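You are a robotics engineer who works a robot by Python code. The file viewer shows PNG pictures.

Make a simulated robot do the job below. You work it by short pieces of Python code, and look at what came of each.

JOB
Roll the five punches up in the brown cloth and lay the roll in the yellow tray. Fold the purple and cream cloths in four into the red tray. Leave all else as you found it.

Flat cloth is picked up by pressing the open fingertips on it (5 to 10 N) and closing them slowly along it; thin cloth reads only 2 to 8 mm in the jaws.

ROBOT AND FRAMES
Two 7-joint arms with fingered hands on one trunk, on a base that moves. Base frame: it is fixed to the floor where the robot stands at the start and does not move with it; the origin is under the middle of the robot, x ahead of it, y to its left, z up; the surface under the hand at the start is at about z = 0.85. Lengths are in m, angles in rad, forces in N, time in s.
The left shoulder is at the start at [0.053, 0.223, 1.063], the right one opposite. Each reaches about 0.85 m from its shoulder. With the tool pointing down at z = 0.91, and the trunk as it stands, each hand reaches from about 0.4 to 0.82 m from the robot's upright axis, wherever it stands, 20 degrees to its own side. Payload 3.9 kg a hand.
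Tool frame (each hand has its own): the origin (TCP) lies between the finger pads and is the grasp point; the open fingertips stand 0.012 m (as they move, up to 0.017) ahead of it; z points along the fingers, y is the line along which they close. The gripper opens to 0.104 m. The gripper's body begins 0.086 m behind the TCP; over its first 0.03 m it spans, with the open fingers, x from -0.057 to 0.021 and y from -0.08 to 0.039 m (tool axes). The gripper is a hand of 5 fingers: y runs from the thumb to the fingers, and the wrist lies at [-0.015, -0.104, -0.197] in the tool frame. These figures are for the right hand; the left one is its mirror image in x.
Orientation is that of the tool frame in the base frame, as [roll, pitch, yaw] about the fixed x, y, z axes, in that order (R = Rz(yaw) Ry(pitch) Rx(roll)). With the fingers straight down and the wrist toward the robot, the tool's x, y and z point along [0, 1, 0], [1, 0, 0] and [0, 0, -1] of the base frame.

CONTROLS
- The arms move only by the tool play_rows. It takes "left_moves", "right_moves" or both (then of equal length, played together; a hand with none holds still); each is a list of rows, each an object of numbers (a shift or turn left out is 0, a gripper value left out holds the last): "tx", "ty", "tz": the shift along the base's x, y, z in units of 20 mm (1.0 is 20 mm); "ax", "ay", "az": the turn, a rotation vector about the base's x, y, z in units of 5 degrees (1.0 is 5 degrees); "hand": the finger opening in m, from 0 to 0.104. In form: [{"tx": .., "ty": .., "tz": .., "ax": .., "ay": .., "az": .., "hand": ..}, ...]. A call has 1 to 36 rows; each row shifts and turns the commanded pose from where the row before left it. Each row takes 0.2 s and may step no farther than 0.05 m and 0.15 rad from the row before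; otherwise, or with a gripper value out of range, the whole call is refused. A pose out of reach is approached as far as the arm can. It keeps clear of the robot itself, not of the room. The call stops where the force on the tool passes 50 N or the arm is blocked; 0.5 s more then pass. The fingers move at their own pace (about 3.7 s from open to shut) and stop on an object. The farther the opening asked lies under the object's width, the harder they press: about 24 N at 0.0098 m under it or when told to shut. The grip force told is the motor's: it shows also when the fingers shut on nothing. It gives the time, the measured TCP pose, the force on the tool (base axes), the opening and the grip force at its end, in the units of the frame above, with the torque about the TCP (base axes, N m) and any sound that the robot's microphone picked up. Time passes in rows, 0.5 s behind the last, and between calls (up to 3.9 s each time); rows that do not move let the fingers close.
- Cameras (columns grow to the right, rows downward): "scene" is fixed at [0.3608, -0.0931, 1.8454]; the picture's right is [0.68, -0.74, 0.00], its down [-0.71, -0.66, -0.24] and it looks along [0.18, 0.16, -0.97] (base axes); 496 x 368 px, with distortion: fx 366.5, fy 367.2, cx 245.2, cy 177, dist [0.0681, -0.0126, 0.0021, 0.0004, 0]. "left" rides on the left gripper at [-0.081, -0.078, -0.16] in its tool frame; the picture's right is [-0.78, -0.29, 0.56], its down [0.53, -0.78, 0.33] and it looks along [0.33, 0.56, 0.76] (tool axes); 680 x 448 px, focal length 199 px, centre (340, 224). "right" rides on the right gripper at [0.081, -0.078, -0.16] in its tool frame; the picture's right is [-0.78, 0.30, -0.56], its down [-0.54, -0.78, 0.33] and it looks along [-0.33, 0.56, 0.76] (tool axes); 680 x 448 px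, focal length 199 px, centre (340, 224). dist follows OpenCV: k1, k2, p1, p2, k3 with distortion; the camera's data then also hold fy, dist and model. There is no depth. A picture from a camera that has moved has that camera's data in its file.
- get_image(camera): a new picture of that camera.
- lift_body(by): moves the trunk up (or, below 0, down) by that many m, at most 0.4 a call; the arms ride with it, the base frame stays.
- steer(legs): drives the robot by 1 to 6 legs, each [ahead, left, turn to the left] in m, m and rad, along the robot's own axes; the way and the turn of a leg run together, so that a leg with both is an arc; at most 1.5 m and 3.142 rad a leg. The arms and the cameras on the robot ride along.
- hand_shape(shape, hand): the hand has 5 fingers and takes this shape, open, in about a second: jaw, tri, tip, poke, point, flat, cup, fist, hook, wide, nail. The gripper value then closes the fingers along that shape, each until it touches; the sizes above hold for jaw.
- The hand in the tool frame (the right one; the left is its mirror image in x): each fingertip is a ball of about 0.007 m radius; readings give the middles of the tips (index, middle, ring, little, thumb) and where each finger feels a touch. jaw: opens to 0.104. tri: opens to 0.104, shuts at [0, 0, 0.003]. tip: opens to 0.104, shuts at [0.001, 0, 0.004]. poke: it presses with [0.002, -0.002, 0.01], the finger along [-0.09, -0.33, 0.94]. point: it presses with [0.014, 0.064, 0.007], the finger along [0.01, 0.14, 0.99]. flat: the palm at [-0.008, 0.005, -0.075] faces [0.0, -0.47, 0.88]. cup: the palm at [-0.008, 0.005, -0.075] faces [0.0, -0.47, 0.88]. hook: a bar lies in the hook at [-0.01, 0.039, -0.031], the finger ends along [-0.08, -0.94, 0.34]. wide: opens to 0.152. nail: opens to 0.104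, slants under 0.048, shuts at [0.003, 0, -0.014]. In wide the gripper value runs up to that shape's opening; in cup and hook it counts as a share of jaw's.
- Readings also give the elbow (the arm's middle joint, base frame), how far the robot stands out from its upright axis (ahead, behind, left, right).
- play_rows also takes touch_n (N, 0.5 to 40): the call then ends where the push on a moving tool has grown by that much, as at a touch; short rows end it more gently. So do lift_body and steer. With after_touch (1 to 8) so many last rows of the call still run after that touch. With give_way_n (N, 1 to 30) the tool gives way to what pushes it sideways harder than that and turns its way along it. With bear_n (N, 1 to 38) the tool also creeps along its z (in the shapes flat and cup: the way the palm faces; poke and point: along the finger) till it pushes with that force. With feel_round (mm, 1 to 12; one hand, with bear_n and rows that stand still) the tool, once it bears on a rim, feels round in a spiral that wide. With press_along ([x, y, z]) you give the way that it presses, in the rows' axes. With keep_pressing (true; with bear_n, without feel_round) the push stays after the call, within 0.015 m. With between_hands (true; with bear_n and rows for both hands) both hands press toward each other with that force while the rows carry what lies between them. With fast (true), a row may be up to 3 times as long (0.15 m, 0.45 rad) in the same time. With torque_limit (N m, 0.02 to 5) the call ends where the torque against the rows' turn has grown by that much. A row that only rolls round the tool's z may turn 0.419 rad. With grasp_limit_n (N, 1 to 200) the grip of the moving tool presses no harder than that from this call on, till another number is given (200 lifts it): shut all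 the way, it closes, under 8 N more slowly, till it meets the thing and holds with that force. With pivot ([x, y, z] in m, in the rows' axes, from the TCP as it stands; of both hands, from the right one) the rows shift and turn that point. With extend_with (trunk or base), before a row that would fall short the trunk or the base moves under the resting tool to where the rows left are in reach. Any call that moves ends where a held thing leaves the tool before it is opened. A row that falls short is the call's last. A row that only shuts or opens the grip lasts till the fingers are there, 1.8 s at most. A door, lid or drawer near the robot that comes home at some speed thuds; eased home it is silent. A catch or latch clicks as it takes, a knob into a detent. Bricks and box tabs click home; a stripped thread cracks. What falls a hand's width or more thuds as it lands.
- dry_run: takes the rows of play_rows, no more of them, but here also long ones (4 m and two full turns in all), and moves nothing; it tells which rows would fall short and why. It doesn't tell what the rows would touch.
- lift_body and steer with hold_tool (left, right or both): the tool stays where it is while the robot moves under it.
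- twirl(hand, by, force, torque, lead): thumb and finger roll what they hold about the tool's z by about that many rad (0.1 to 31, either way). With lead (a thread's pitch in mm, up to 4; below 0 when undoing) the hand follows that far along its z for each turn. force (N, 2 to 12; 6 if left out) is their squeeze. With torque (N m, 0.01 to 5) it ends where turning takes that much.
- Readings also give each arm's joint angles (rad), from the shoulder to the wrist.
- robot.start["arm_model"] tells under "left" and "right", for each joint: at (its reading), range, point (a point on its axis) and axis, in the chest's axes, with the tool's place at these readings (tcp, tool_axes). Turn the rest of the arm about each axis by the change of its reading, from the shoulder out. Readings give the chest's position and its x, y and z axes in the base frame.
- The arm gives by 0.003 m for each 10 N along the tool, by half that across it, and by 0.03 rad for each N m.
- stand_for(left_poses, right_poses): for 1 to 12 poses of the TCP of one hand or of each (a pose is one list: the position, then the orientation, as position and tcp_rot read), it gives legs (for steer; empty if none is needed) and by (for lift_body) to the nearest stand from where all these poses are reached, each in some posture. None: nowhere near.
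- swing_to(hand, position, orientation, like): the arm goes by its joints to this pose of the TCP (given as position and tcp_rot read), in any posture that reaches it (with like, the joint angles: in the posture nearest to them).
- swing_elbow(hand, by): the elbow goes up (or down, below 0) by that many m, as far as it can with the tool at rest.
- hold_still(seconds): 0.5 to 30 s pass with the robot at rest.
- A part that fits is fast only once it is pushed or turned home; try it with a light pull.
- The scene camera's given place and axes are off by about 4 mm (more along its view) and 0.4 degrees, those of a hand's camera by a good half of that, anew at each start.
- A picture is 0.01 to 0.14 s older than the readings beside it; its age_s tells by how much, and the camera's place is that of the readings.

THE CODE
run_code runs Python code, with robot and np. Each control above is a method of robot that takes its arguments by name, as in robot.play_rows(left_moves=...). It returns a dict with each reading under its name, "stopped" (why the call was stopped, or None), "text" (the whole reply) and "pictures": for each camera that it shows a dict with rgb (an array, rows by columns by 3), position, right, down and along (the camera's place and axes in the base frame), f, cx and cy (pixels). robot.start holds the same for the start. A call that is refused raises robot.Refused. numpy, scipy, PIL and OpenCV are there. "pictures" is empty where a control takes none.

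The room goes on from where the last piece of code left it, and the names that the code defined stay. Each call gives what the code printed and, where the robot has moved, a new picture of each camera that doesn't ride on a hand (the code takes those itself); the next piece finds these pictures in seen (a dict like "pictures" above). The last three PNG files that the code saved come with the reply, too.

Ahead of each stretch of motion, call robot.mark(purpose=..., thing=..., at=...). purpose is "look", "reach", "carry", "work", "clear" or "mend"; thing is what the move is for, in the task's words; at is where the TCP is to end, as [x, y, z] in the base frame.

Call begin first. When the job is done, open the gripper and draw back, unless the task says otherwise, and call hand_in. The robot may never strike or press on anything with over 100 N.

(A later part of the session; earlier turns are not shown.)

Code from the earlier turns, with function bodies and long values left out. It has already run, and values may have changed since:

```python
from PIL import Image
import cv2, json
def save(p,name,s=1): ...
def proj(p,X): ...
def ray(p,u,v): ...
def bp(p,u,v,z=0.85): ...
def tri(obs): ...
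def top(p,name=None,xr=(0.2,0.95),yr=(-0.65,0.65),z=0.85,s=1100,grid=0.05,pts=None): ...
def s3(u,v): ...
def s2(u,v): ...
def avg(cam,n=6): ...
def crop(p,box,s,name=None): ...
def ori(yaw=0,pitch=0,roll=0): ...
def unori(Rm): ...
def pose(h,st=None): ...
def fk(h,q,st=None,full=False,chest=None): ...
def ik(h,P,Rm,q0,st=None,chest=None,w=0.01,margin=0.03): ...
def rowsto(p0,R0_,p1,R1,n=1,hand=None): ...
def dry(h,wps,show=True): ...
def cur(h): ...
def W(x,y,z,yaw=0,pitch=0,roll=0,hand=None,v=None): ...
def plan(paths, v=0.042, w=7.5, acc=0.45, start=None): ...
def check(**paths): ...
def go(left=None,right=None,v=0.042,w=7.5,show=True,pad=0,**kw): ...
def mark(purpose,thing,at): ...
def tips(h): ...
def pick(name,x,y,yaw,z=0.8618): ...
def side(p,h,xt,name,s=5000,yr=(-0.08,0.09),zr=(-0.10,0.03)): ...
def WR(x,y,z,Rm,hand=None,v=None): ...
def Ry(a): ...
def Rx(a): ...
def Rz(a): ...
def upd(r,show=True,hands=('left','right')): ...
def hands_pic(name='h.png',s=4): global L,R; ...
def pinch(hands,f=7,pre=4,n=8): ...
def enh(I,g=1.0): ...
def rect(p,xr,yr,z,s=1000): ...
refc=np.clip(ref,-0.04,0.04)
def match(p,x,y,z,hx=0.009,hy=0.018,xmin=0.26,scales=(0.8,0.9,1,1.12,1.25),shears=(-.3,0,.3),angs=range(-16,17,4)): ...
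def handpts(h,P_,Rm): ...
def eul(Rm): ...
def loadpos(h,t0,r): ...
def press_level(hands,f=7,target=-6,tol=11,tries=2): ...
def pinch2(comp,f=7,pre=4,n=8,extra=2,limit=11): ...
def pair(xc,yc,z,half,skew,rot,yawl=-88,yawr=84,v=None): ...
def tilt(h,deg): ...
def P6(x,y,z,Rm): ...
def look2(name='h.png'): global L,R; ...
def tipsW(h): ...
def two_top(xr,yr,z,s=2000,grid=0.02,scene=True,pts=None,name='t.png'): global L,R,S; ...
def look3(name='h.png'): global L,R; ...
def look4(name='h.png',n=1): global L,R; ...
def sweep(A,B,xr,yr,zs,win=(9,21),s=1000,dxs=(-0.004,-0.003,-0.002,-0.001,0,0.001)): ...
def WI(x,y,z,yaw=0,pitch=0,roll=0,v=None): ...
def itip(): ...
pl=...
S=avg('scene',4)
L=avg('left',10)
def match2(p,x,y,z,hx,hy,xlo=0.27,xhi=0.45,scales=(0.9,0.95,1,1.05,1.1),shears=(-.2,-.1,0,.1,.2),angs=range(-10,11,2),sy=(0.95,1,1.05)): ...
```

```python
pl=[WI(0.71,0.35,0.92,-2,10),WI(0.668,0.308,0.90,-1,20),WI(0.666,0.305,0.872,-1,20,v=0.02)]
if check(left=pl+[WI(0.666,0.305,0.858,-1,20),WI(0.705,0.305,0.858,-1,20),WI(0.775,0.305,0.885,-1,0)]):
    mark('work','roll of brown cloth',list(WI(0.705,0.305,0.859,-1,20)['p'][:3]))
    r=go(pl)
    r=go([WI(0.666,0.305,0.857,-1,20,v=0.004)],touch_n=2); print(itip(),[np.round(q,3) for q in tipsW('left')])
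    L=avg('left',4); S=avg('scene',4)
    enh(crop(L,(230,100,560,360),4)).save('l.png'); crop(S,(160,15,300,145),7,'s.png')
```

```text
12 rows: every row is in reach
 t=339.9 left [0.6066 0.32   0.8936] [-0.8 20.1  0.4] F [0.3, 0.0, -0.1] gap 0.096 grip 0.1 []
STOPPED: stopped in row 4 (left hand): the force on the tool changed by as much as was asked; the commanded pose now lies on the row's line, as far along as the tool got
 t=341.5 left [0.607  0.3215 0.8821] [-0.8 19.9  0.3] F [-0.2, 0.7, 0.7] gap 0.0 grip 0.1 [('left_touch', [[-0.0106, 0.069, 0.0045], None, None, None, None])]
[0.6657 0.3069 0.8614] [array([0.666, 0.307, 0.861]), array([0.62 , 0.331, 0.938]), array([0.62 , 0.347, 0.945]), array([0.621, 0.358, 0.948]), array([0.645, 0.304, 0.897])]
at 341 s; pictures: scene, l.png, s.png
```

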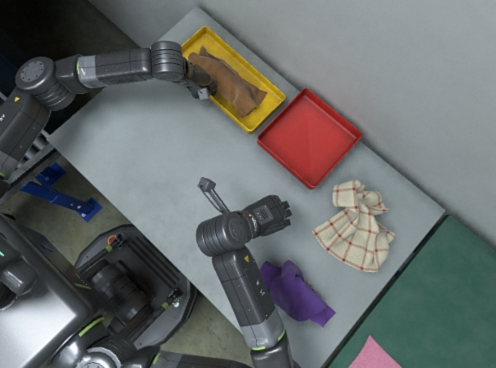

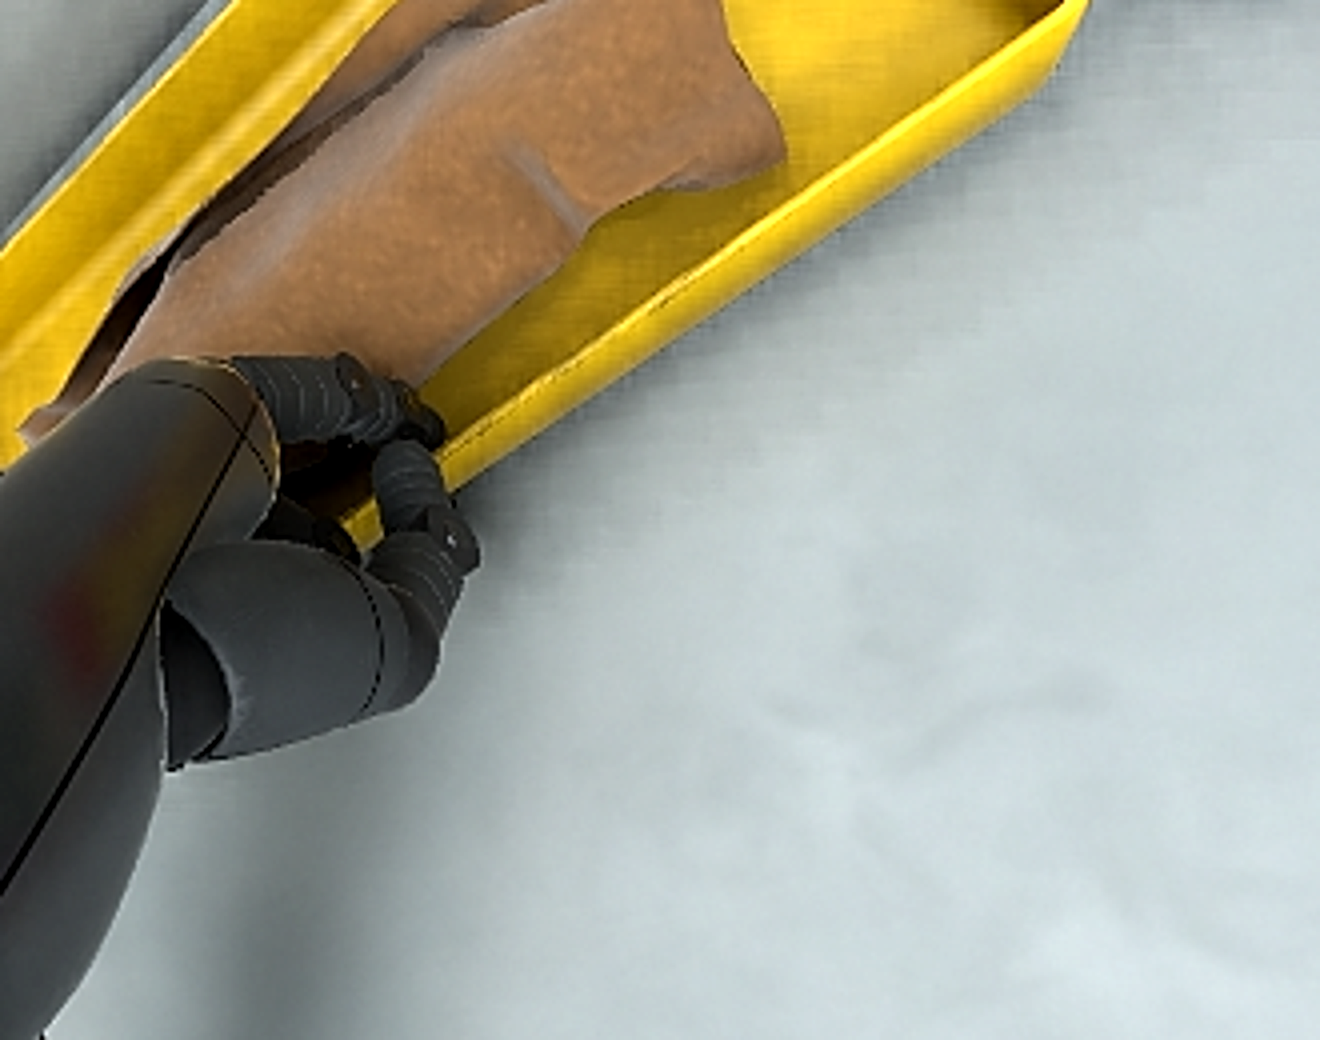

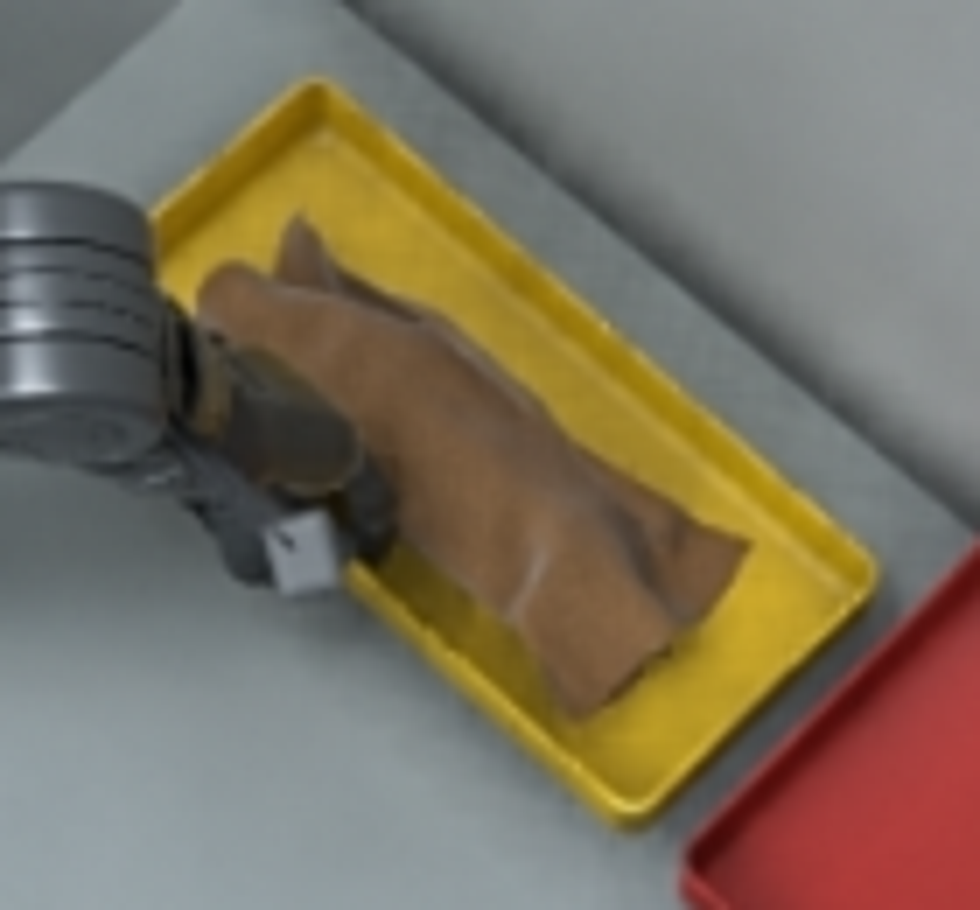

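```python
r=robot.play_rows(left_moves=[dict(tx=0.2,tz=0.003) for i in range(9)],touch_n=8); upd(r,hands=['left']); print(itip())
L=avg('left',4); S=avg('scene',4)
enh(crop(L,(230,60,560,320),4)).save('l.png'); crop(S,(160,15,300,145),7,'s.png')
ims=[top(p,None,(0.64,0.81),(0.15,0.46),0.862,4000,0.01,pts=[itip()]) for p in (L,S)]
I=Image.new('RGB',(ims[0].width,ims[0].height*2)); I.paste(enh(ims[0]),(0,0)); I.paste(enh(ims[1]),(0,ims[0].height)); I.save('t.png')
```

```text
t=343.8 left [0.6418 0.321  0.8824] [-0.9 20.   0.1] F [-4.0, 0.6, 0.9] gap 0.096 grip 0.0 []
[0.7013 0.3054 0.861 ]
at 344 s; pictures: scene, l.png, s.png, t.png
```

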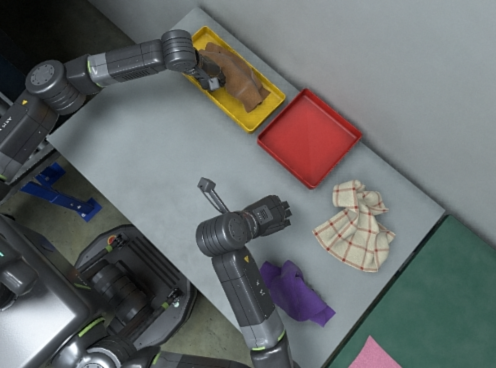

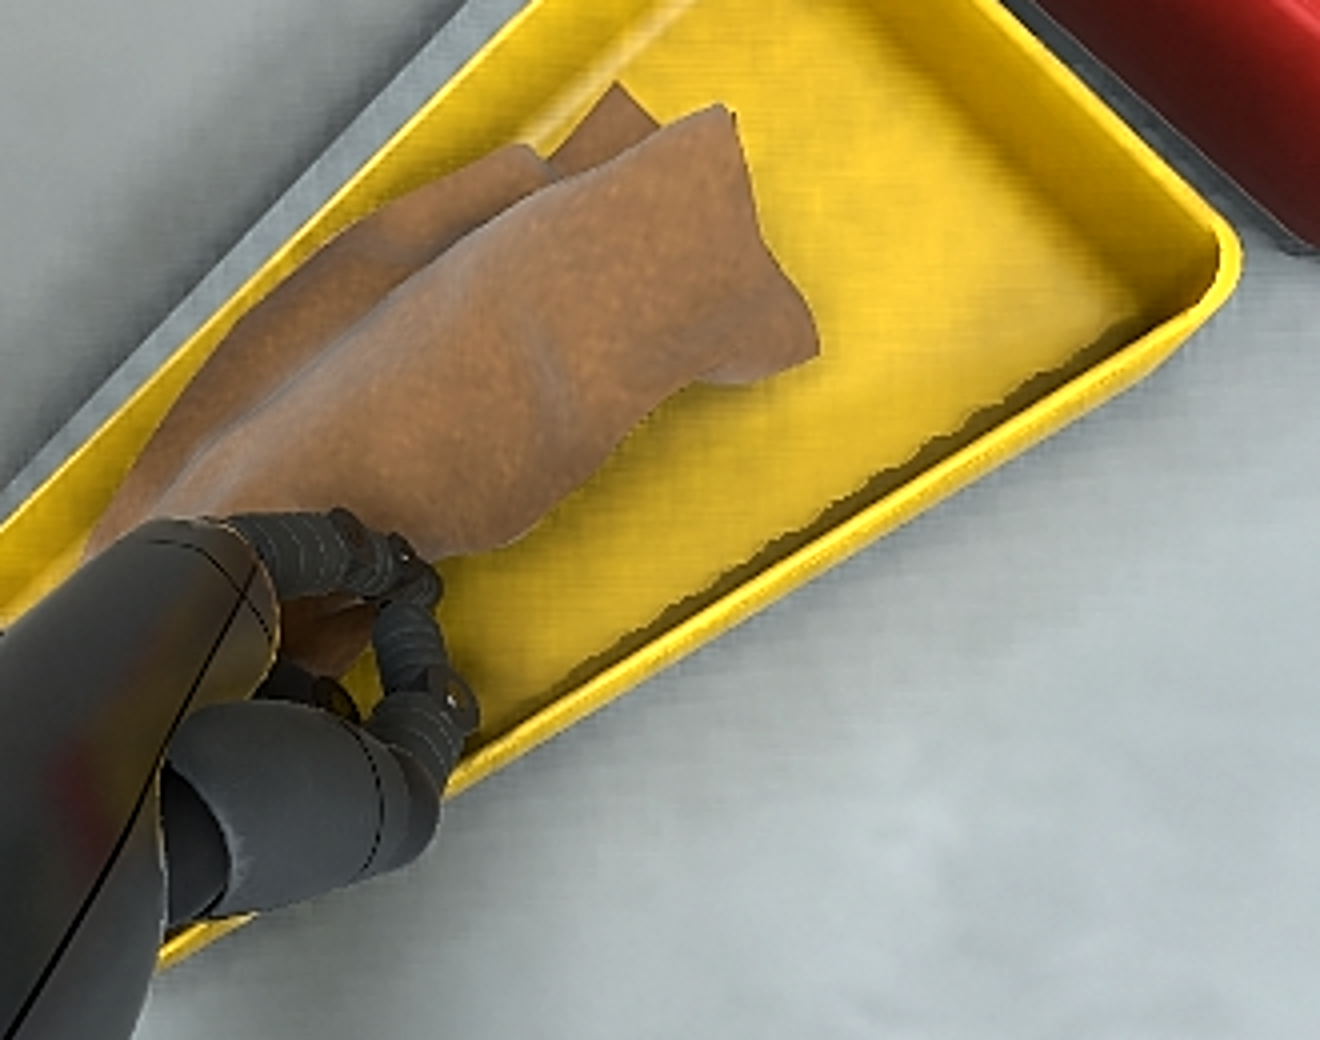

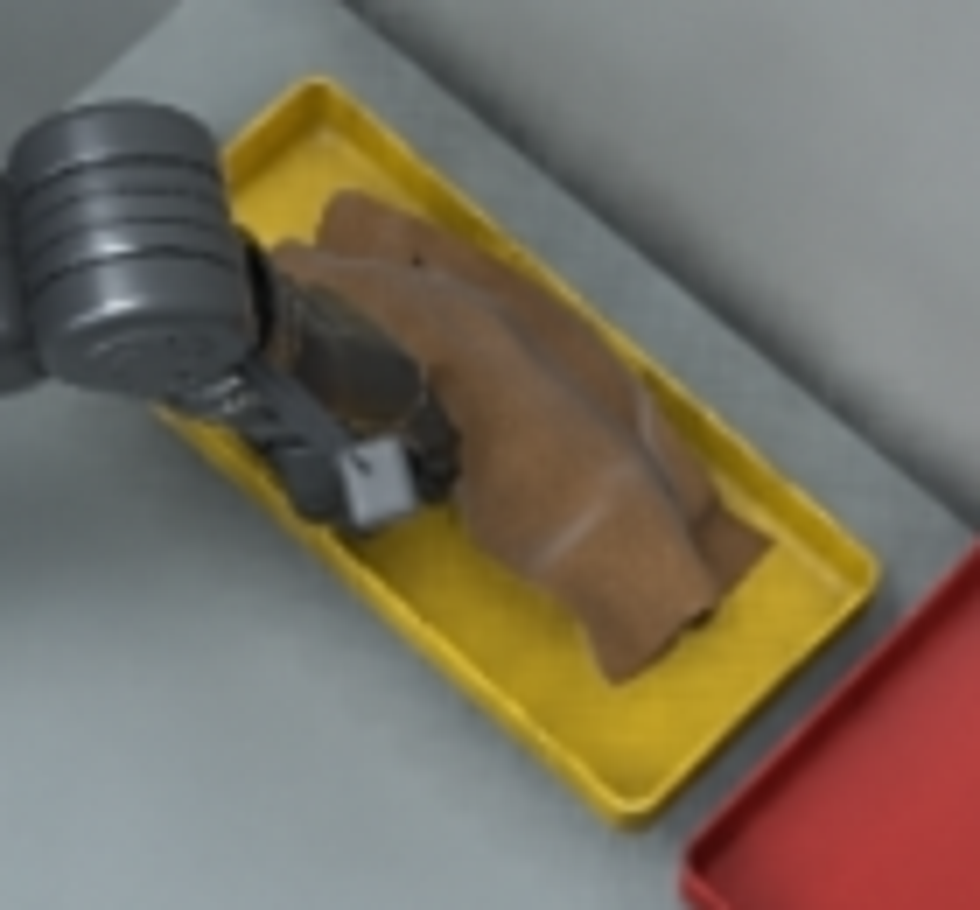

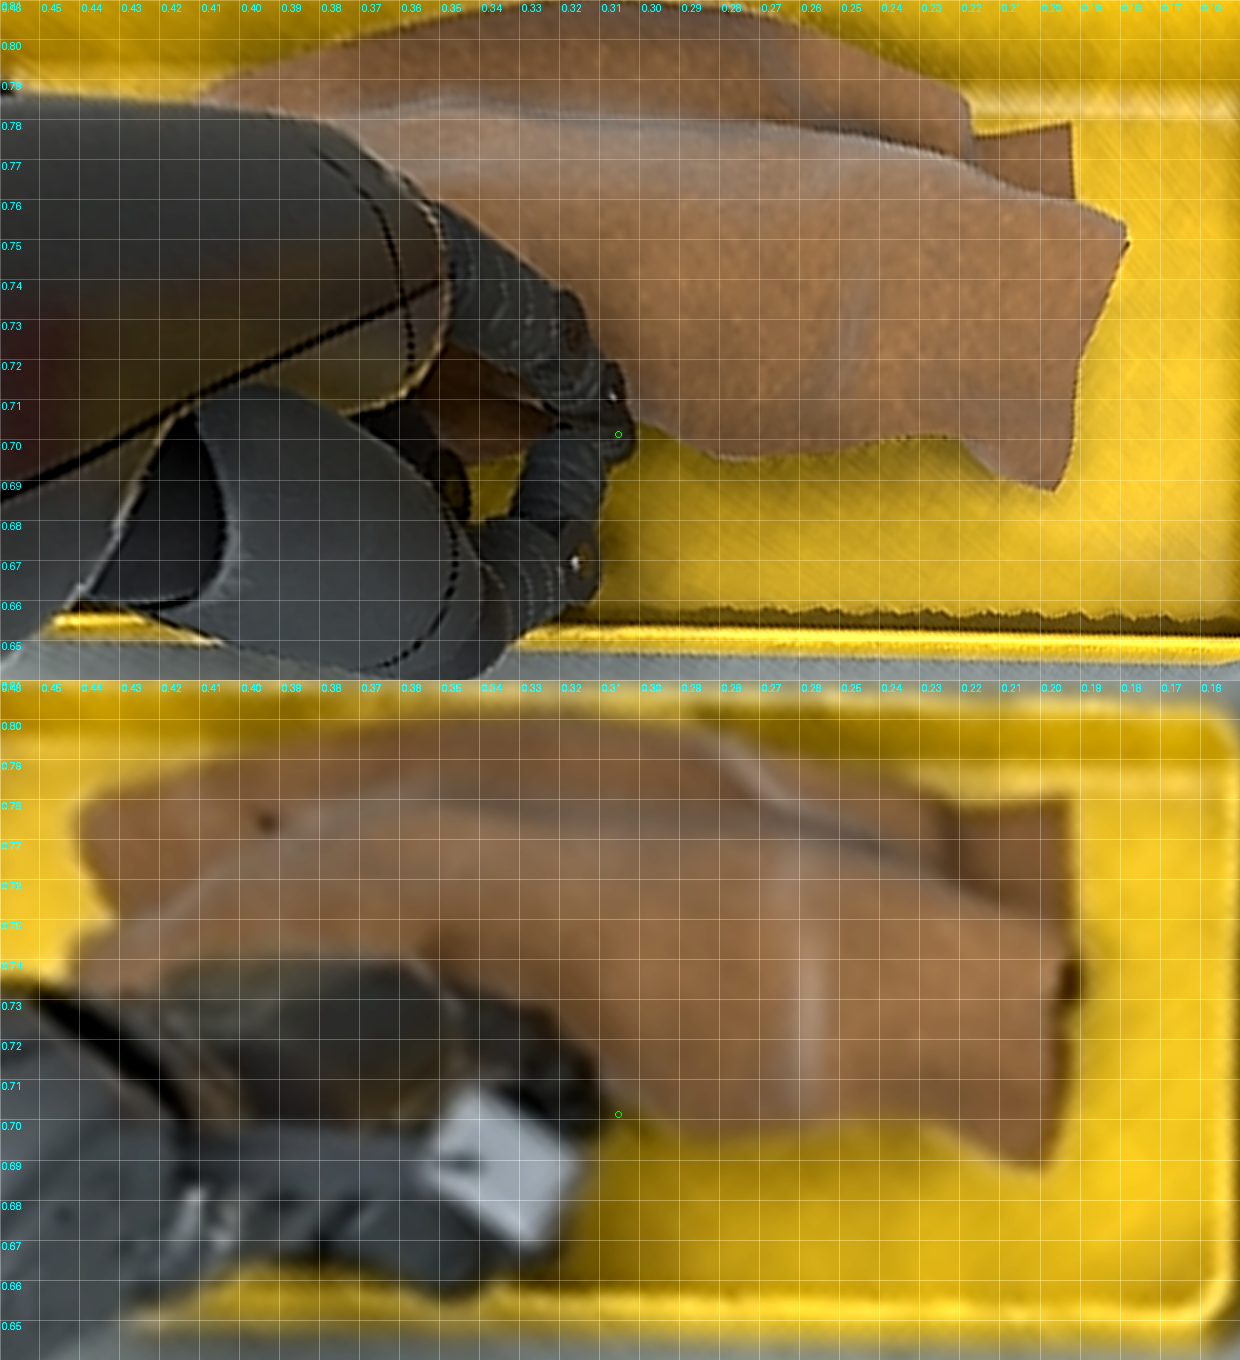

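```python
mark('work','roll of brown cloth',list(WI(0.715,0.305,0.88,-1,5)['p'][:3]))
r=go([WI(0.696,0.305,0.875,-1,19,v=0.015),WI(0.71,0.305,0.902,-1,14),WI(0.755,0.305,0.902,-1,6),WI(0.764,0.305,0.892,-1,5,v=0.015)],show=False)
r=go([WI(0.764,0.305,0.872,-1,5,v=0.004)],touch_n=2.5); print(itip())
def roll_pics():
    global L,S
    L=avg('left',4); S=avg('scene',4)
    ims=[top(p,None,(0.64,0.81),(0.15,0.46),0.862,4000,0.01,pts=[itip()]) for p in (L,S)]
    I=Image.new('RGB',(ims[0].width,ims[0].height*2)); I.paste(enh(ims[0]),(0,0)); I.paste(enh(ims[1]),(0,ims[0].height)); I.save('t.png')
if r['stopped']:
    r=robot.play_rows(left_moves=[{},{}]+[dict(tx=-0.2) for i in range(11)],bear_n=4); upd(r,hands=['left']); print(itip())
roll_pics()
```

```text
STOPPED: stopped in row 6 (left hand): the force on the tool changed by as much as was asked; the commanded pose now lies on the row's line, as far along as the tool got
 t=347.5 left [0.7022 0.3203 0.8825] [-1.   4.7 -0.1] F [-0.3, 0.6, 1.8] gap 0.0 grip 0.0 []
[0.7644 0.3045 0.8767]
 t=350.9 left [0.6584 0.3207 0.8812] [-0.9  3.8 -0.3] F [0.7, 1.0, 8.3] gap 0.096 grip 0.1 [('left_touch', [[-0.0143, 0.0613, 0.0078], None, None, None, None])]
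[0.7173 0.3057 0.8767]
at 355 s; pictures: scene, t.png
```

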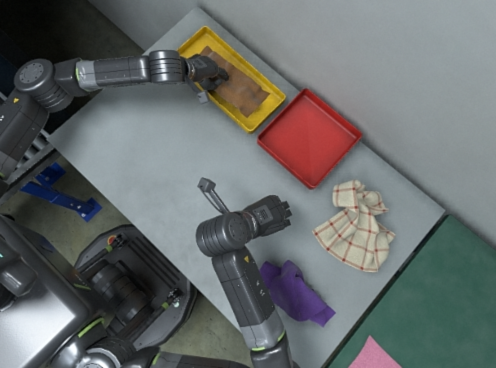

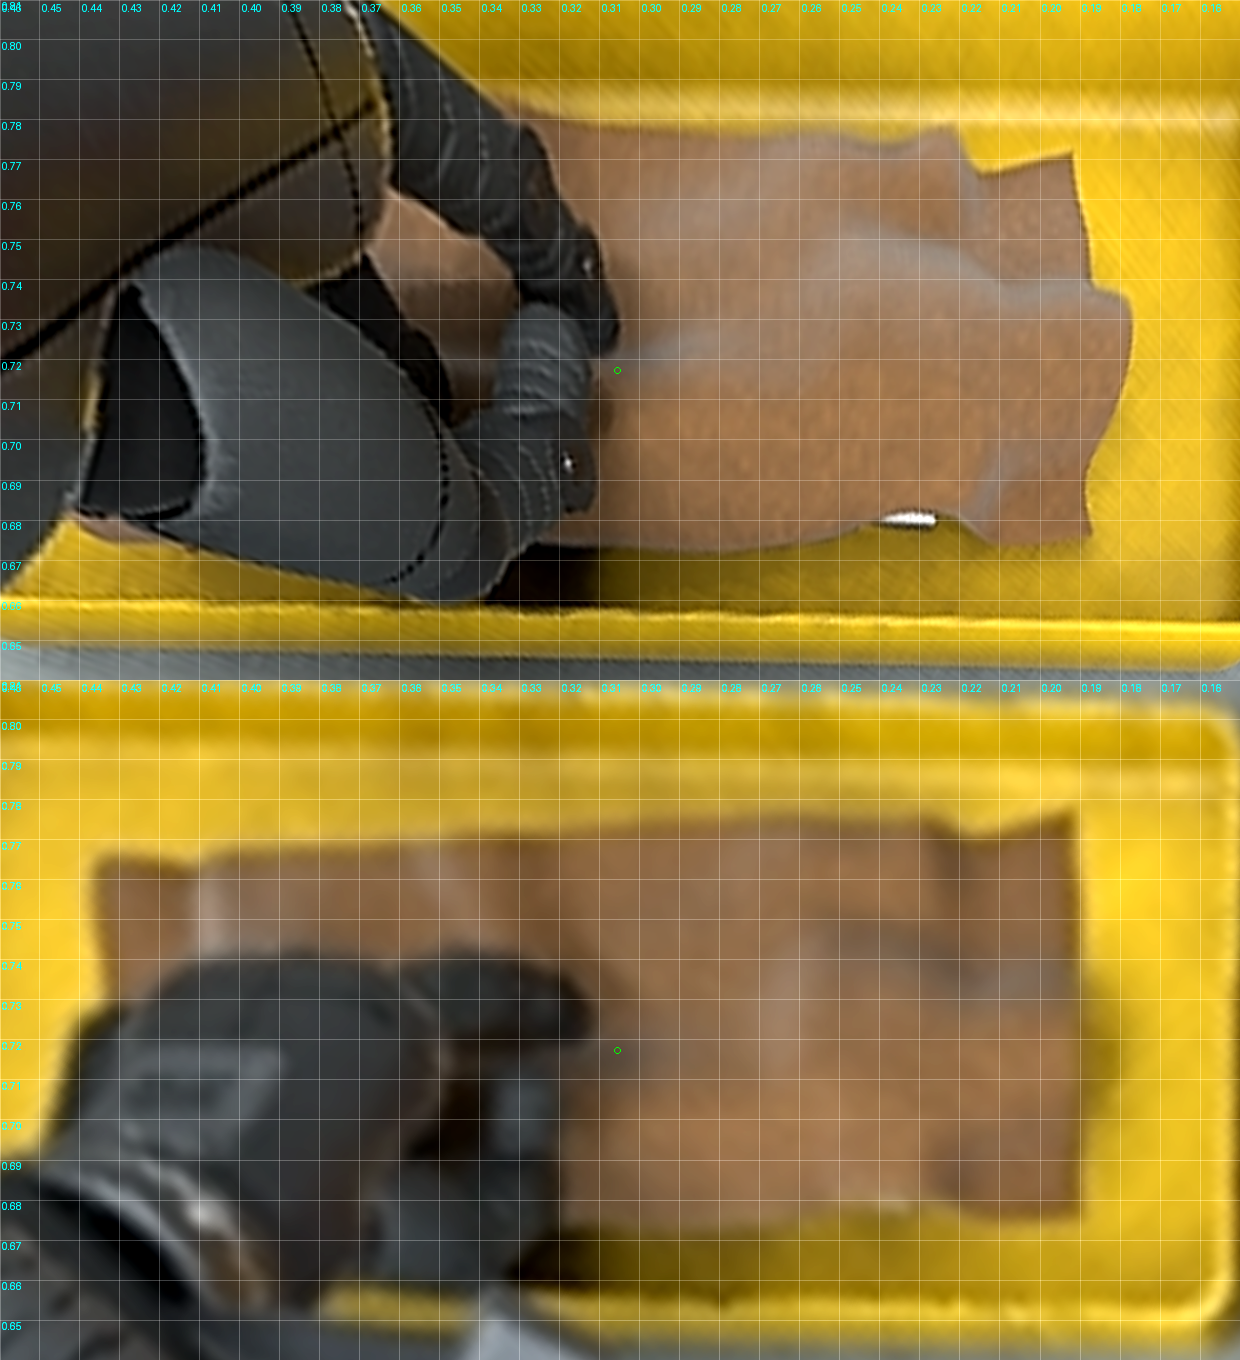

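```python
r=robot.play_rows(left_moves=[dict(tx=-0.2) for i in range(7)],bear_n=3.5); upd(r,hands=['left']); print(itip())
t=itip()
mark('clear','roll of brown cloth',[0.60,0.36,0.96])
r=go([WI(t[0],t[1],0.90,-1,4,v=0.015),W(0.61,0.385,0.955,-6,0,0)])
roll_pics(); enh(crop(L,(290,60,620,340),4)).save('l.png')
```

```text
t=356.9 left [0.6308 0.3206 0.8824] [-1.   3.9 -0.3] F [2.6, 0.4, 8.9] gap 0.096 grip 0.0 []
[0.693  0.3059 0.8781]
 t=358.9 left [0.6084 0.3854 0.9506] [-6.2  1.2  0. ] F [0.2, -0.2, -0.5] gap 0.0 grip 0.0 []
at 359 s; pictures: scene, t.png, l.png
```

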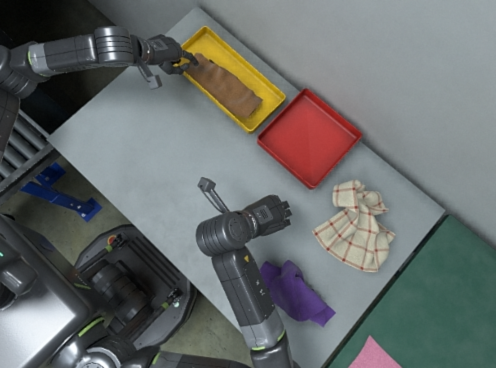

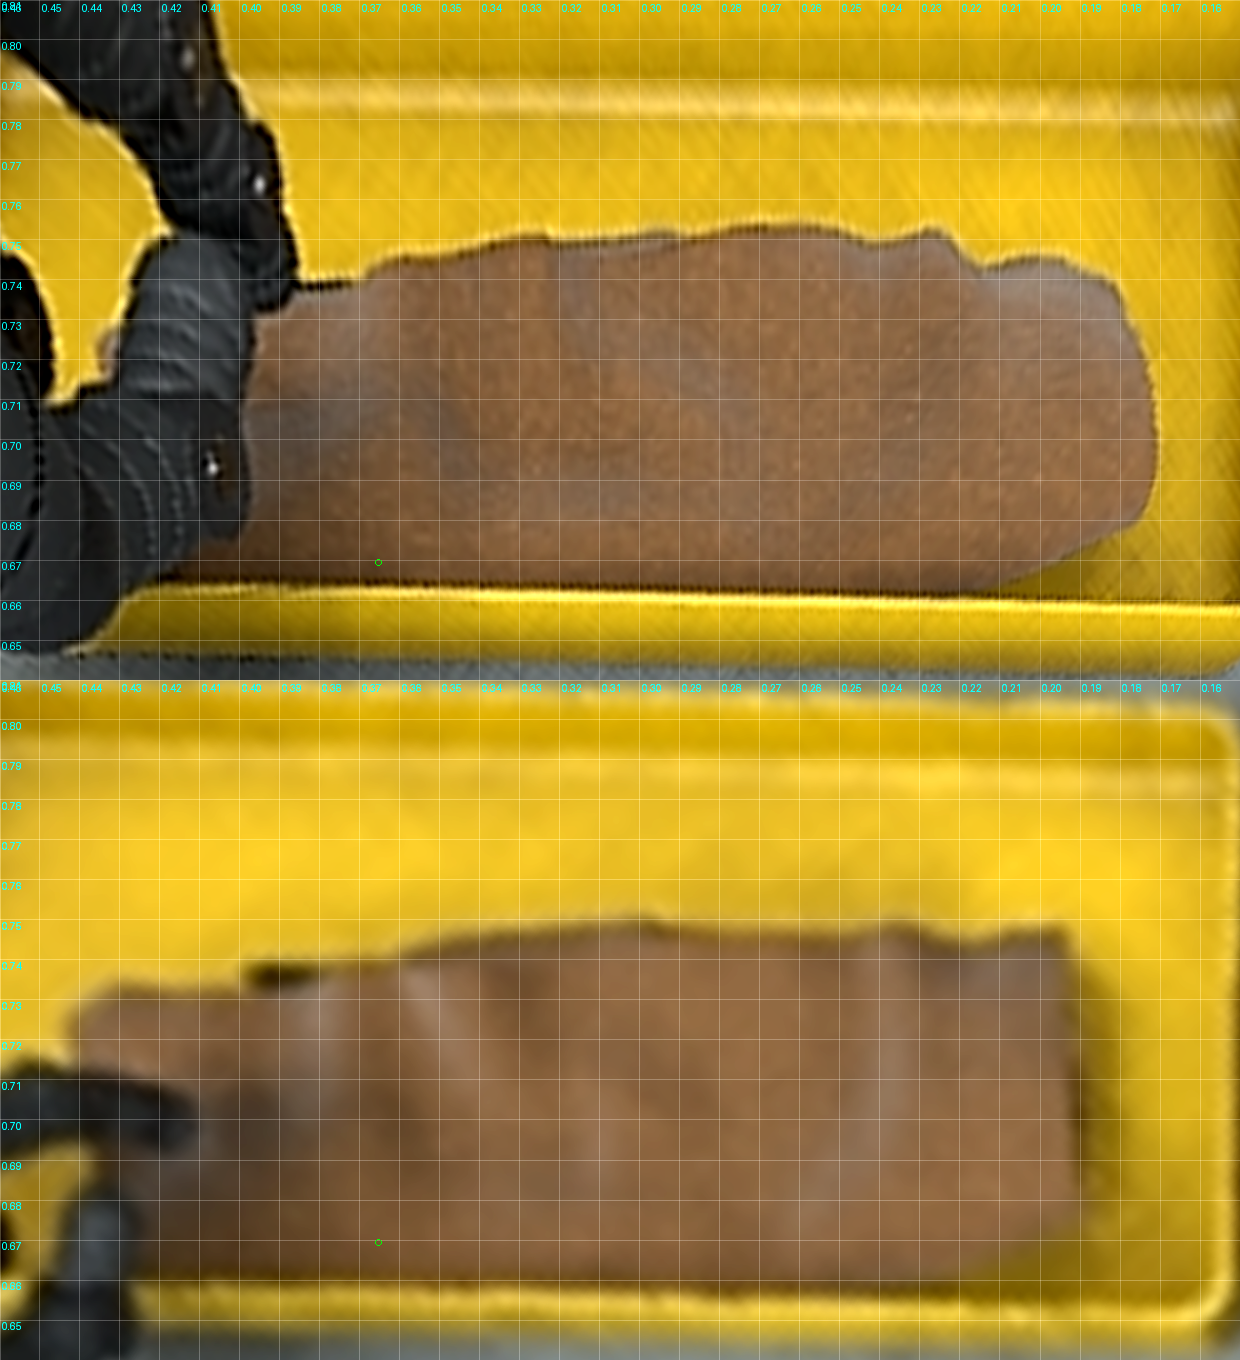

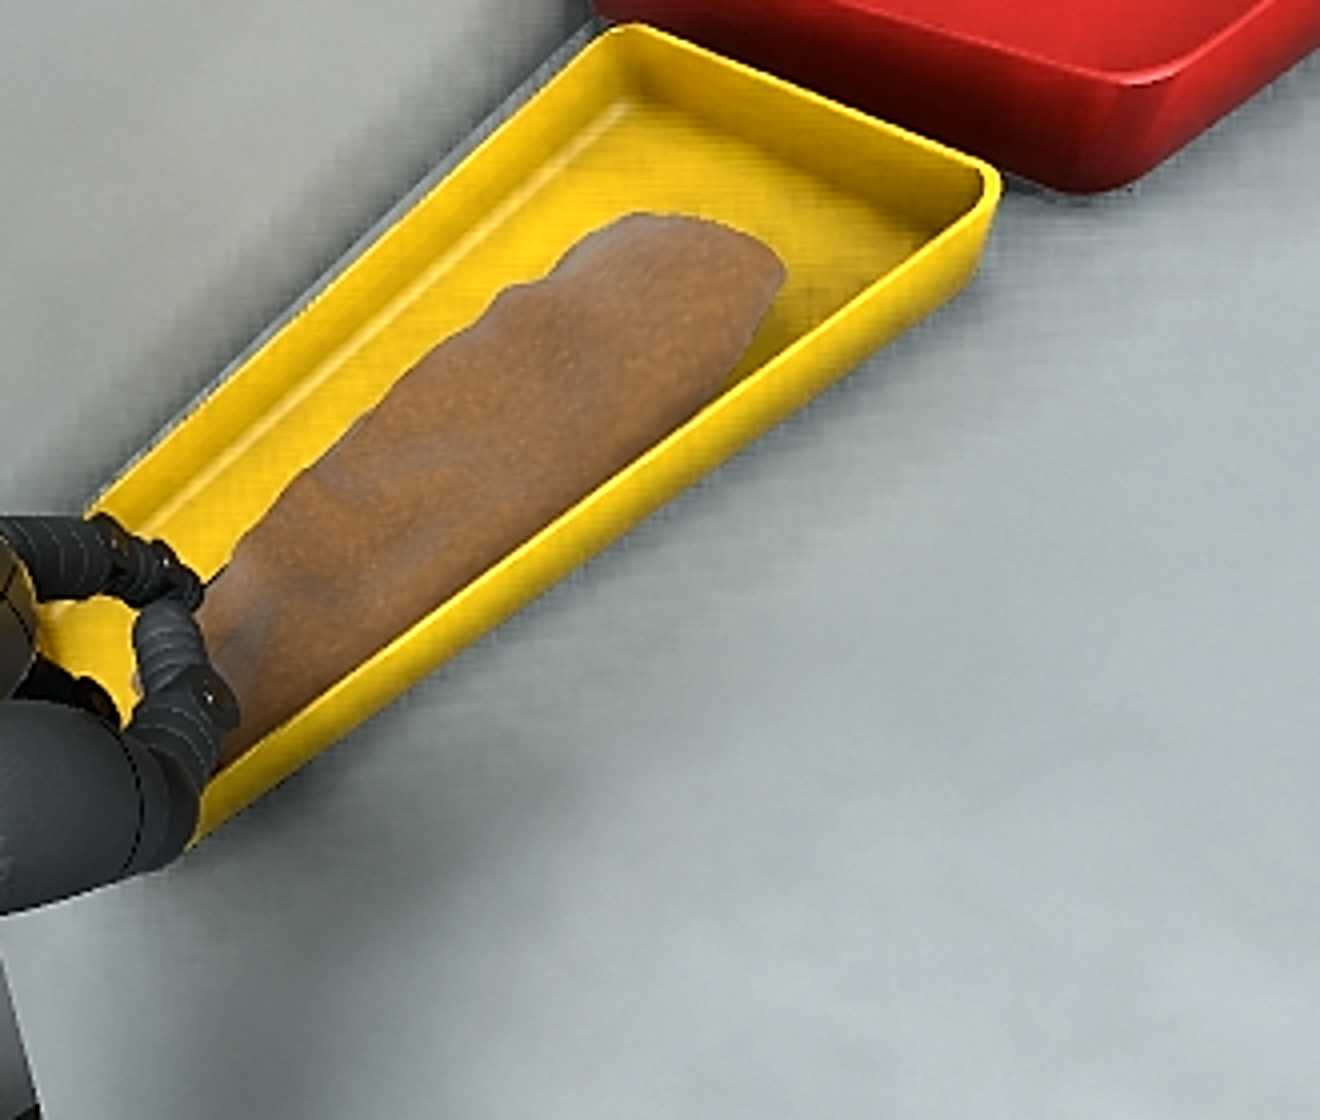

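```python
mark('work','roll of brown cloth',list(WI(0.727,0.421,0.862,-3,3)['p'][:3]))
r=go([WI(0.703,0.418,0.905,-3,3),WI(0.712,0.421,0.875,-3,3,v=0.015)],show=False)
r=go([WI(0.712,0.421,0.859,-3,3,v=0.005)],touch_n=2.5); print(itip())
if itip()[2]<0.868:
    r=robot.play_rows(left_moves=[{},{}]+[dict(tx=0.17,ty=0.02) for i in range(4)],bear_n=4); upd(r,hands=['left']); print(itip())
t=itip()
mark('clear','roll of brown cloth',[0.60,0.44,0.97])
r=go([WI(t[0],t[1],0.895,-3,3,v=0.015),W(0.60,0.455,0.965,-15,0,0)])
roll_pics(); enh(crop(L,(290,60,620,340),4)).save('l.png')
```

```text
STOPPED: stopped in row 4 (left hand): the force on the tool changed by as much as was asked; the commanded pose now lies on the row's line, as far along as the tool got
 t=362.4 left [0.6496 0.4387 0.8643] [-2.8  2.9  0.1] F [-0.3, -0.3, 1.3] gap 0.0 grip 0.1 []
[0.7116 0.4216 0.8614]
 t=364.2 left [0.6631 0.4396 0.8639] [-2.8  2.6 -0. ] F [-1.9, 0.1, 3.1] gap 0.096 grip 0.0 []
[0.7241 0.4227 0.861 ]
 t=366.1 left [0.6004 0.4558 0.9633] [-15.    0.5   0.2] F [0.2, -0.1, -0.3] gap 0.0 grip 0.0 []
at 366 s; pictures: scene, t.png, l.png
```

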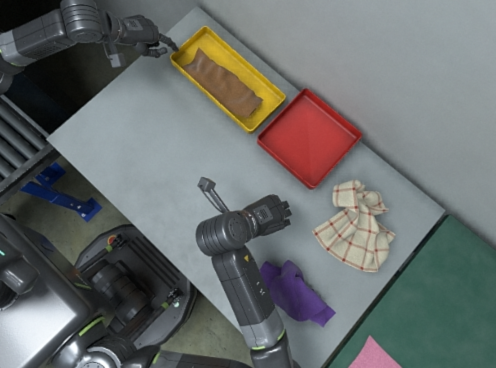

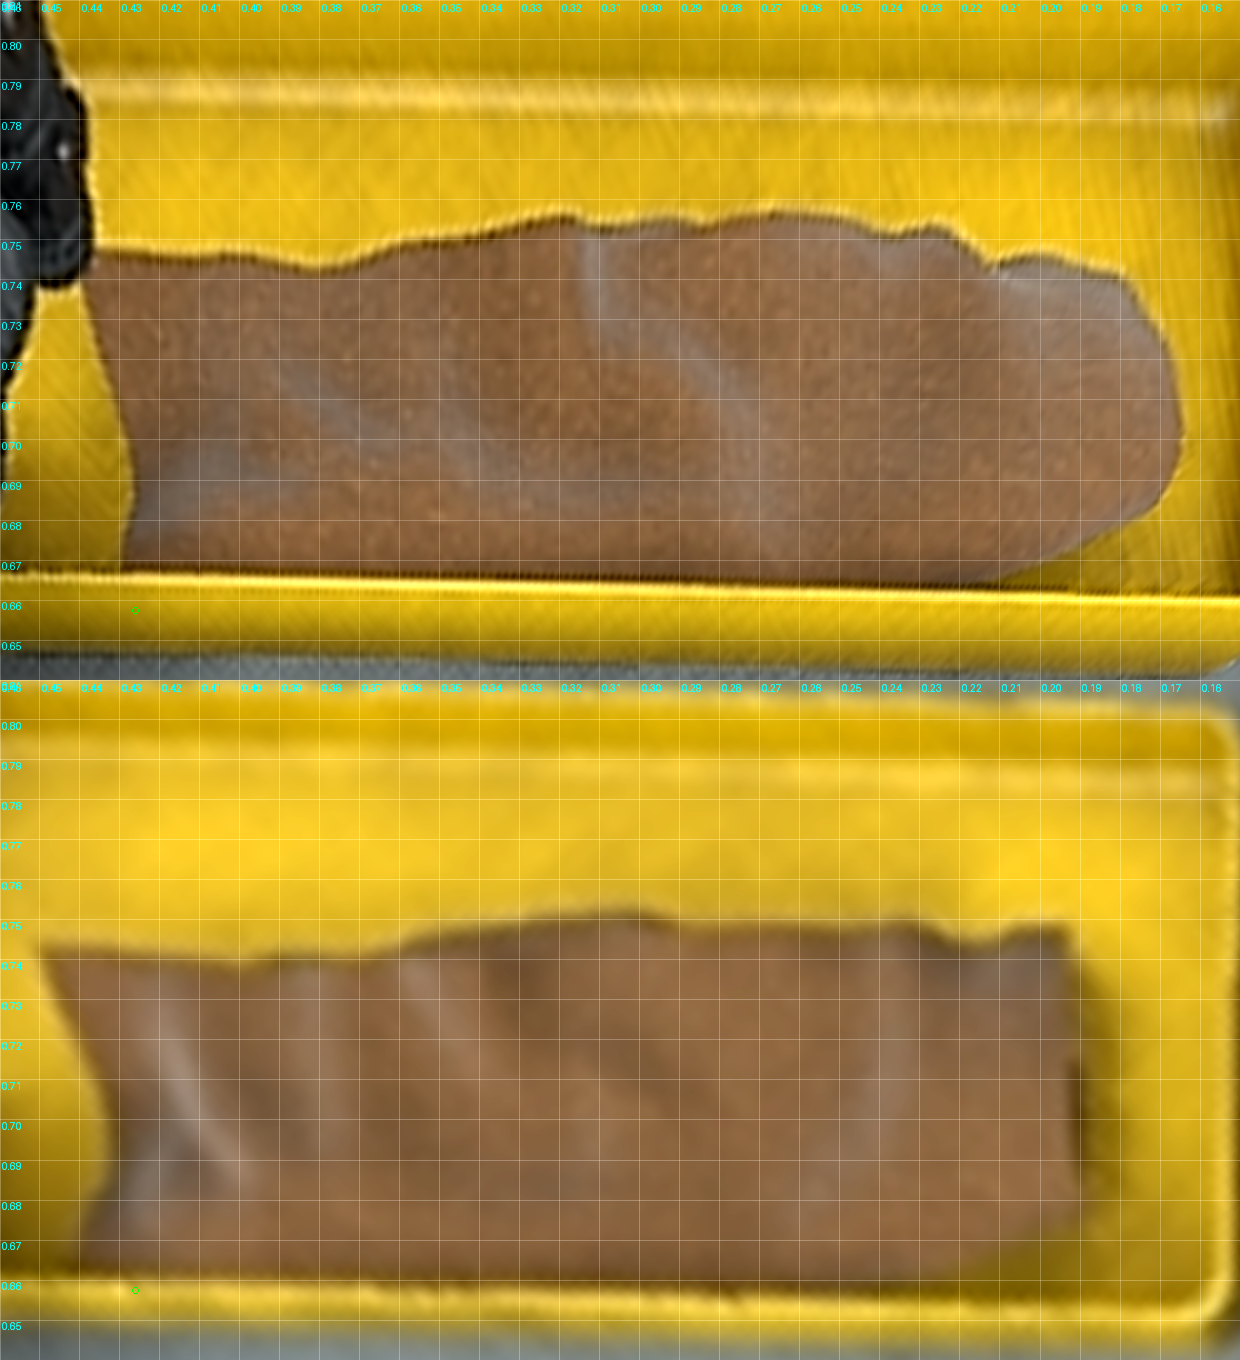

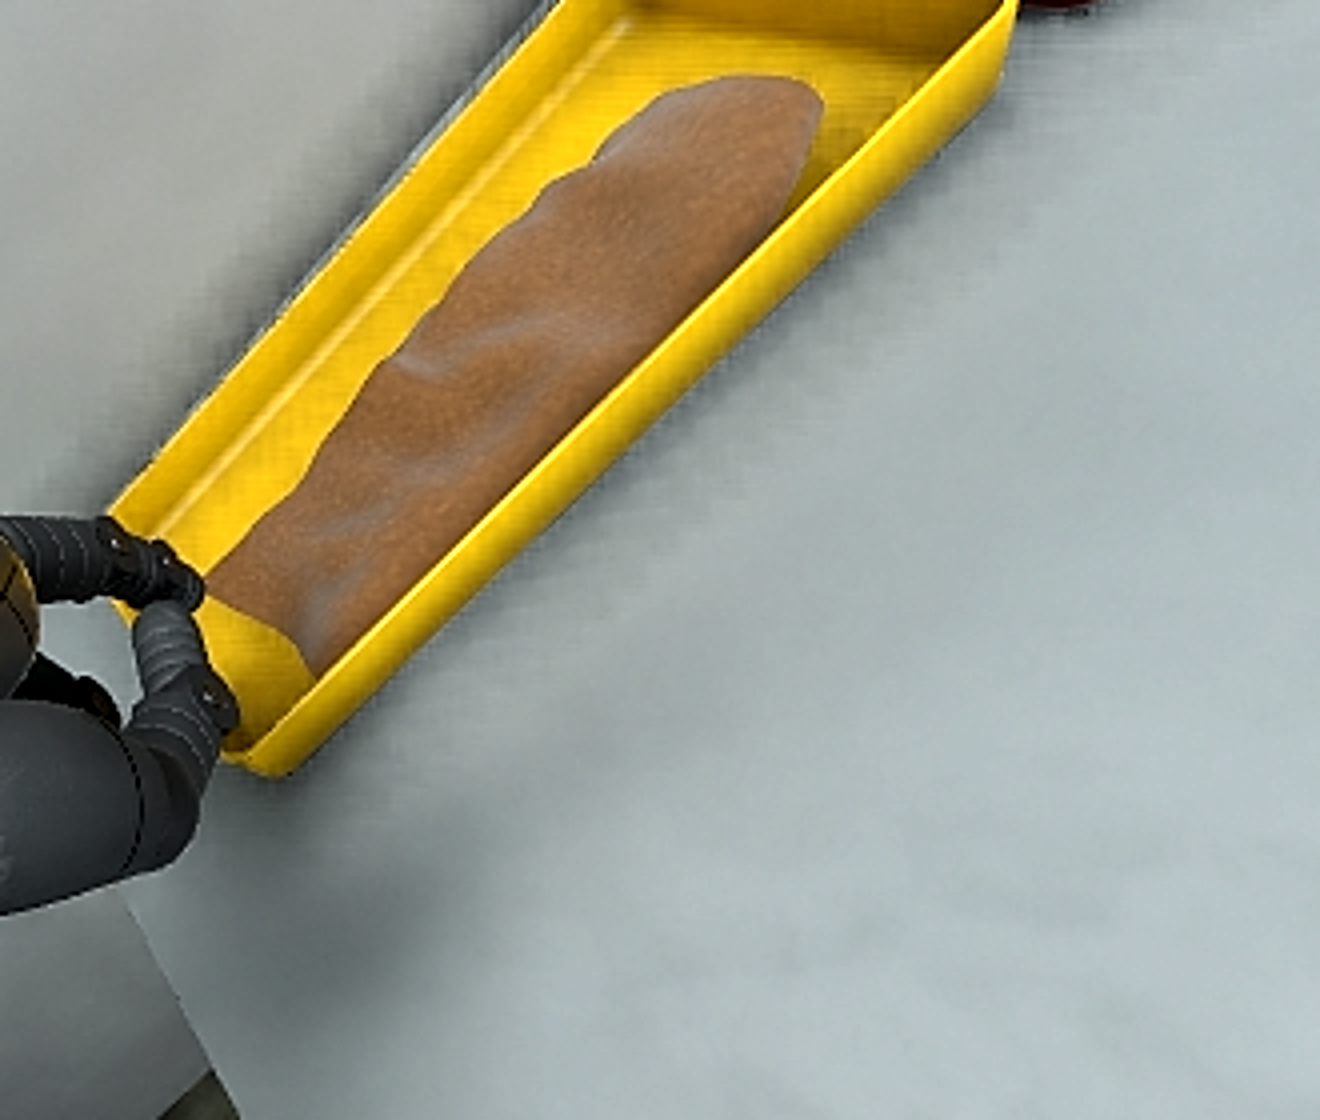

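```python
mark('reach','purple cloth',[0.60,0.455,0.965])
r=robot.hand_shape(shape='jaw',hand='left'); upd(r,hands=['left'])
S=avg('scene',16)
enh(top(S,None,(0.32,0.80),(-0.39,-0.08),0.86,2800,0.05)).save('t.png')
enh(crop(S,(240,165,410,335),8)).save('s.png')
```

```text
t=367.1 left [0.6003 0.4559 0.9636] [-14.9   0.5   0.1] F [0.3, 0.1, -0.1] gap 0.0945 grip 0.1 []
at 374 s; pictures: scene, t.png, s.png
```

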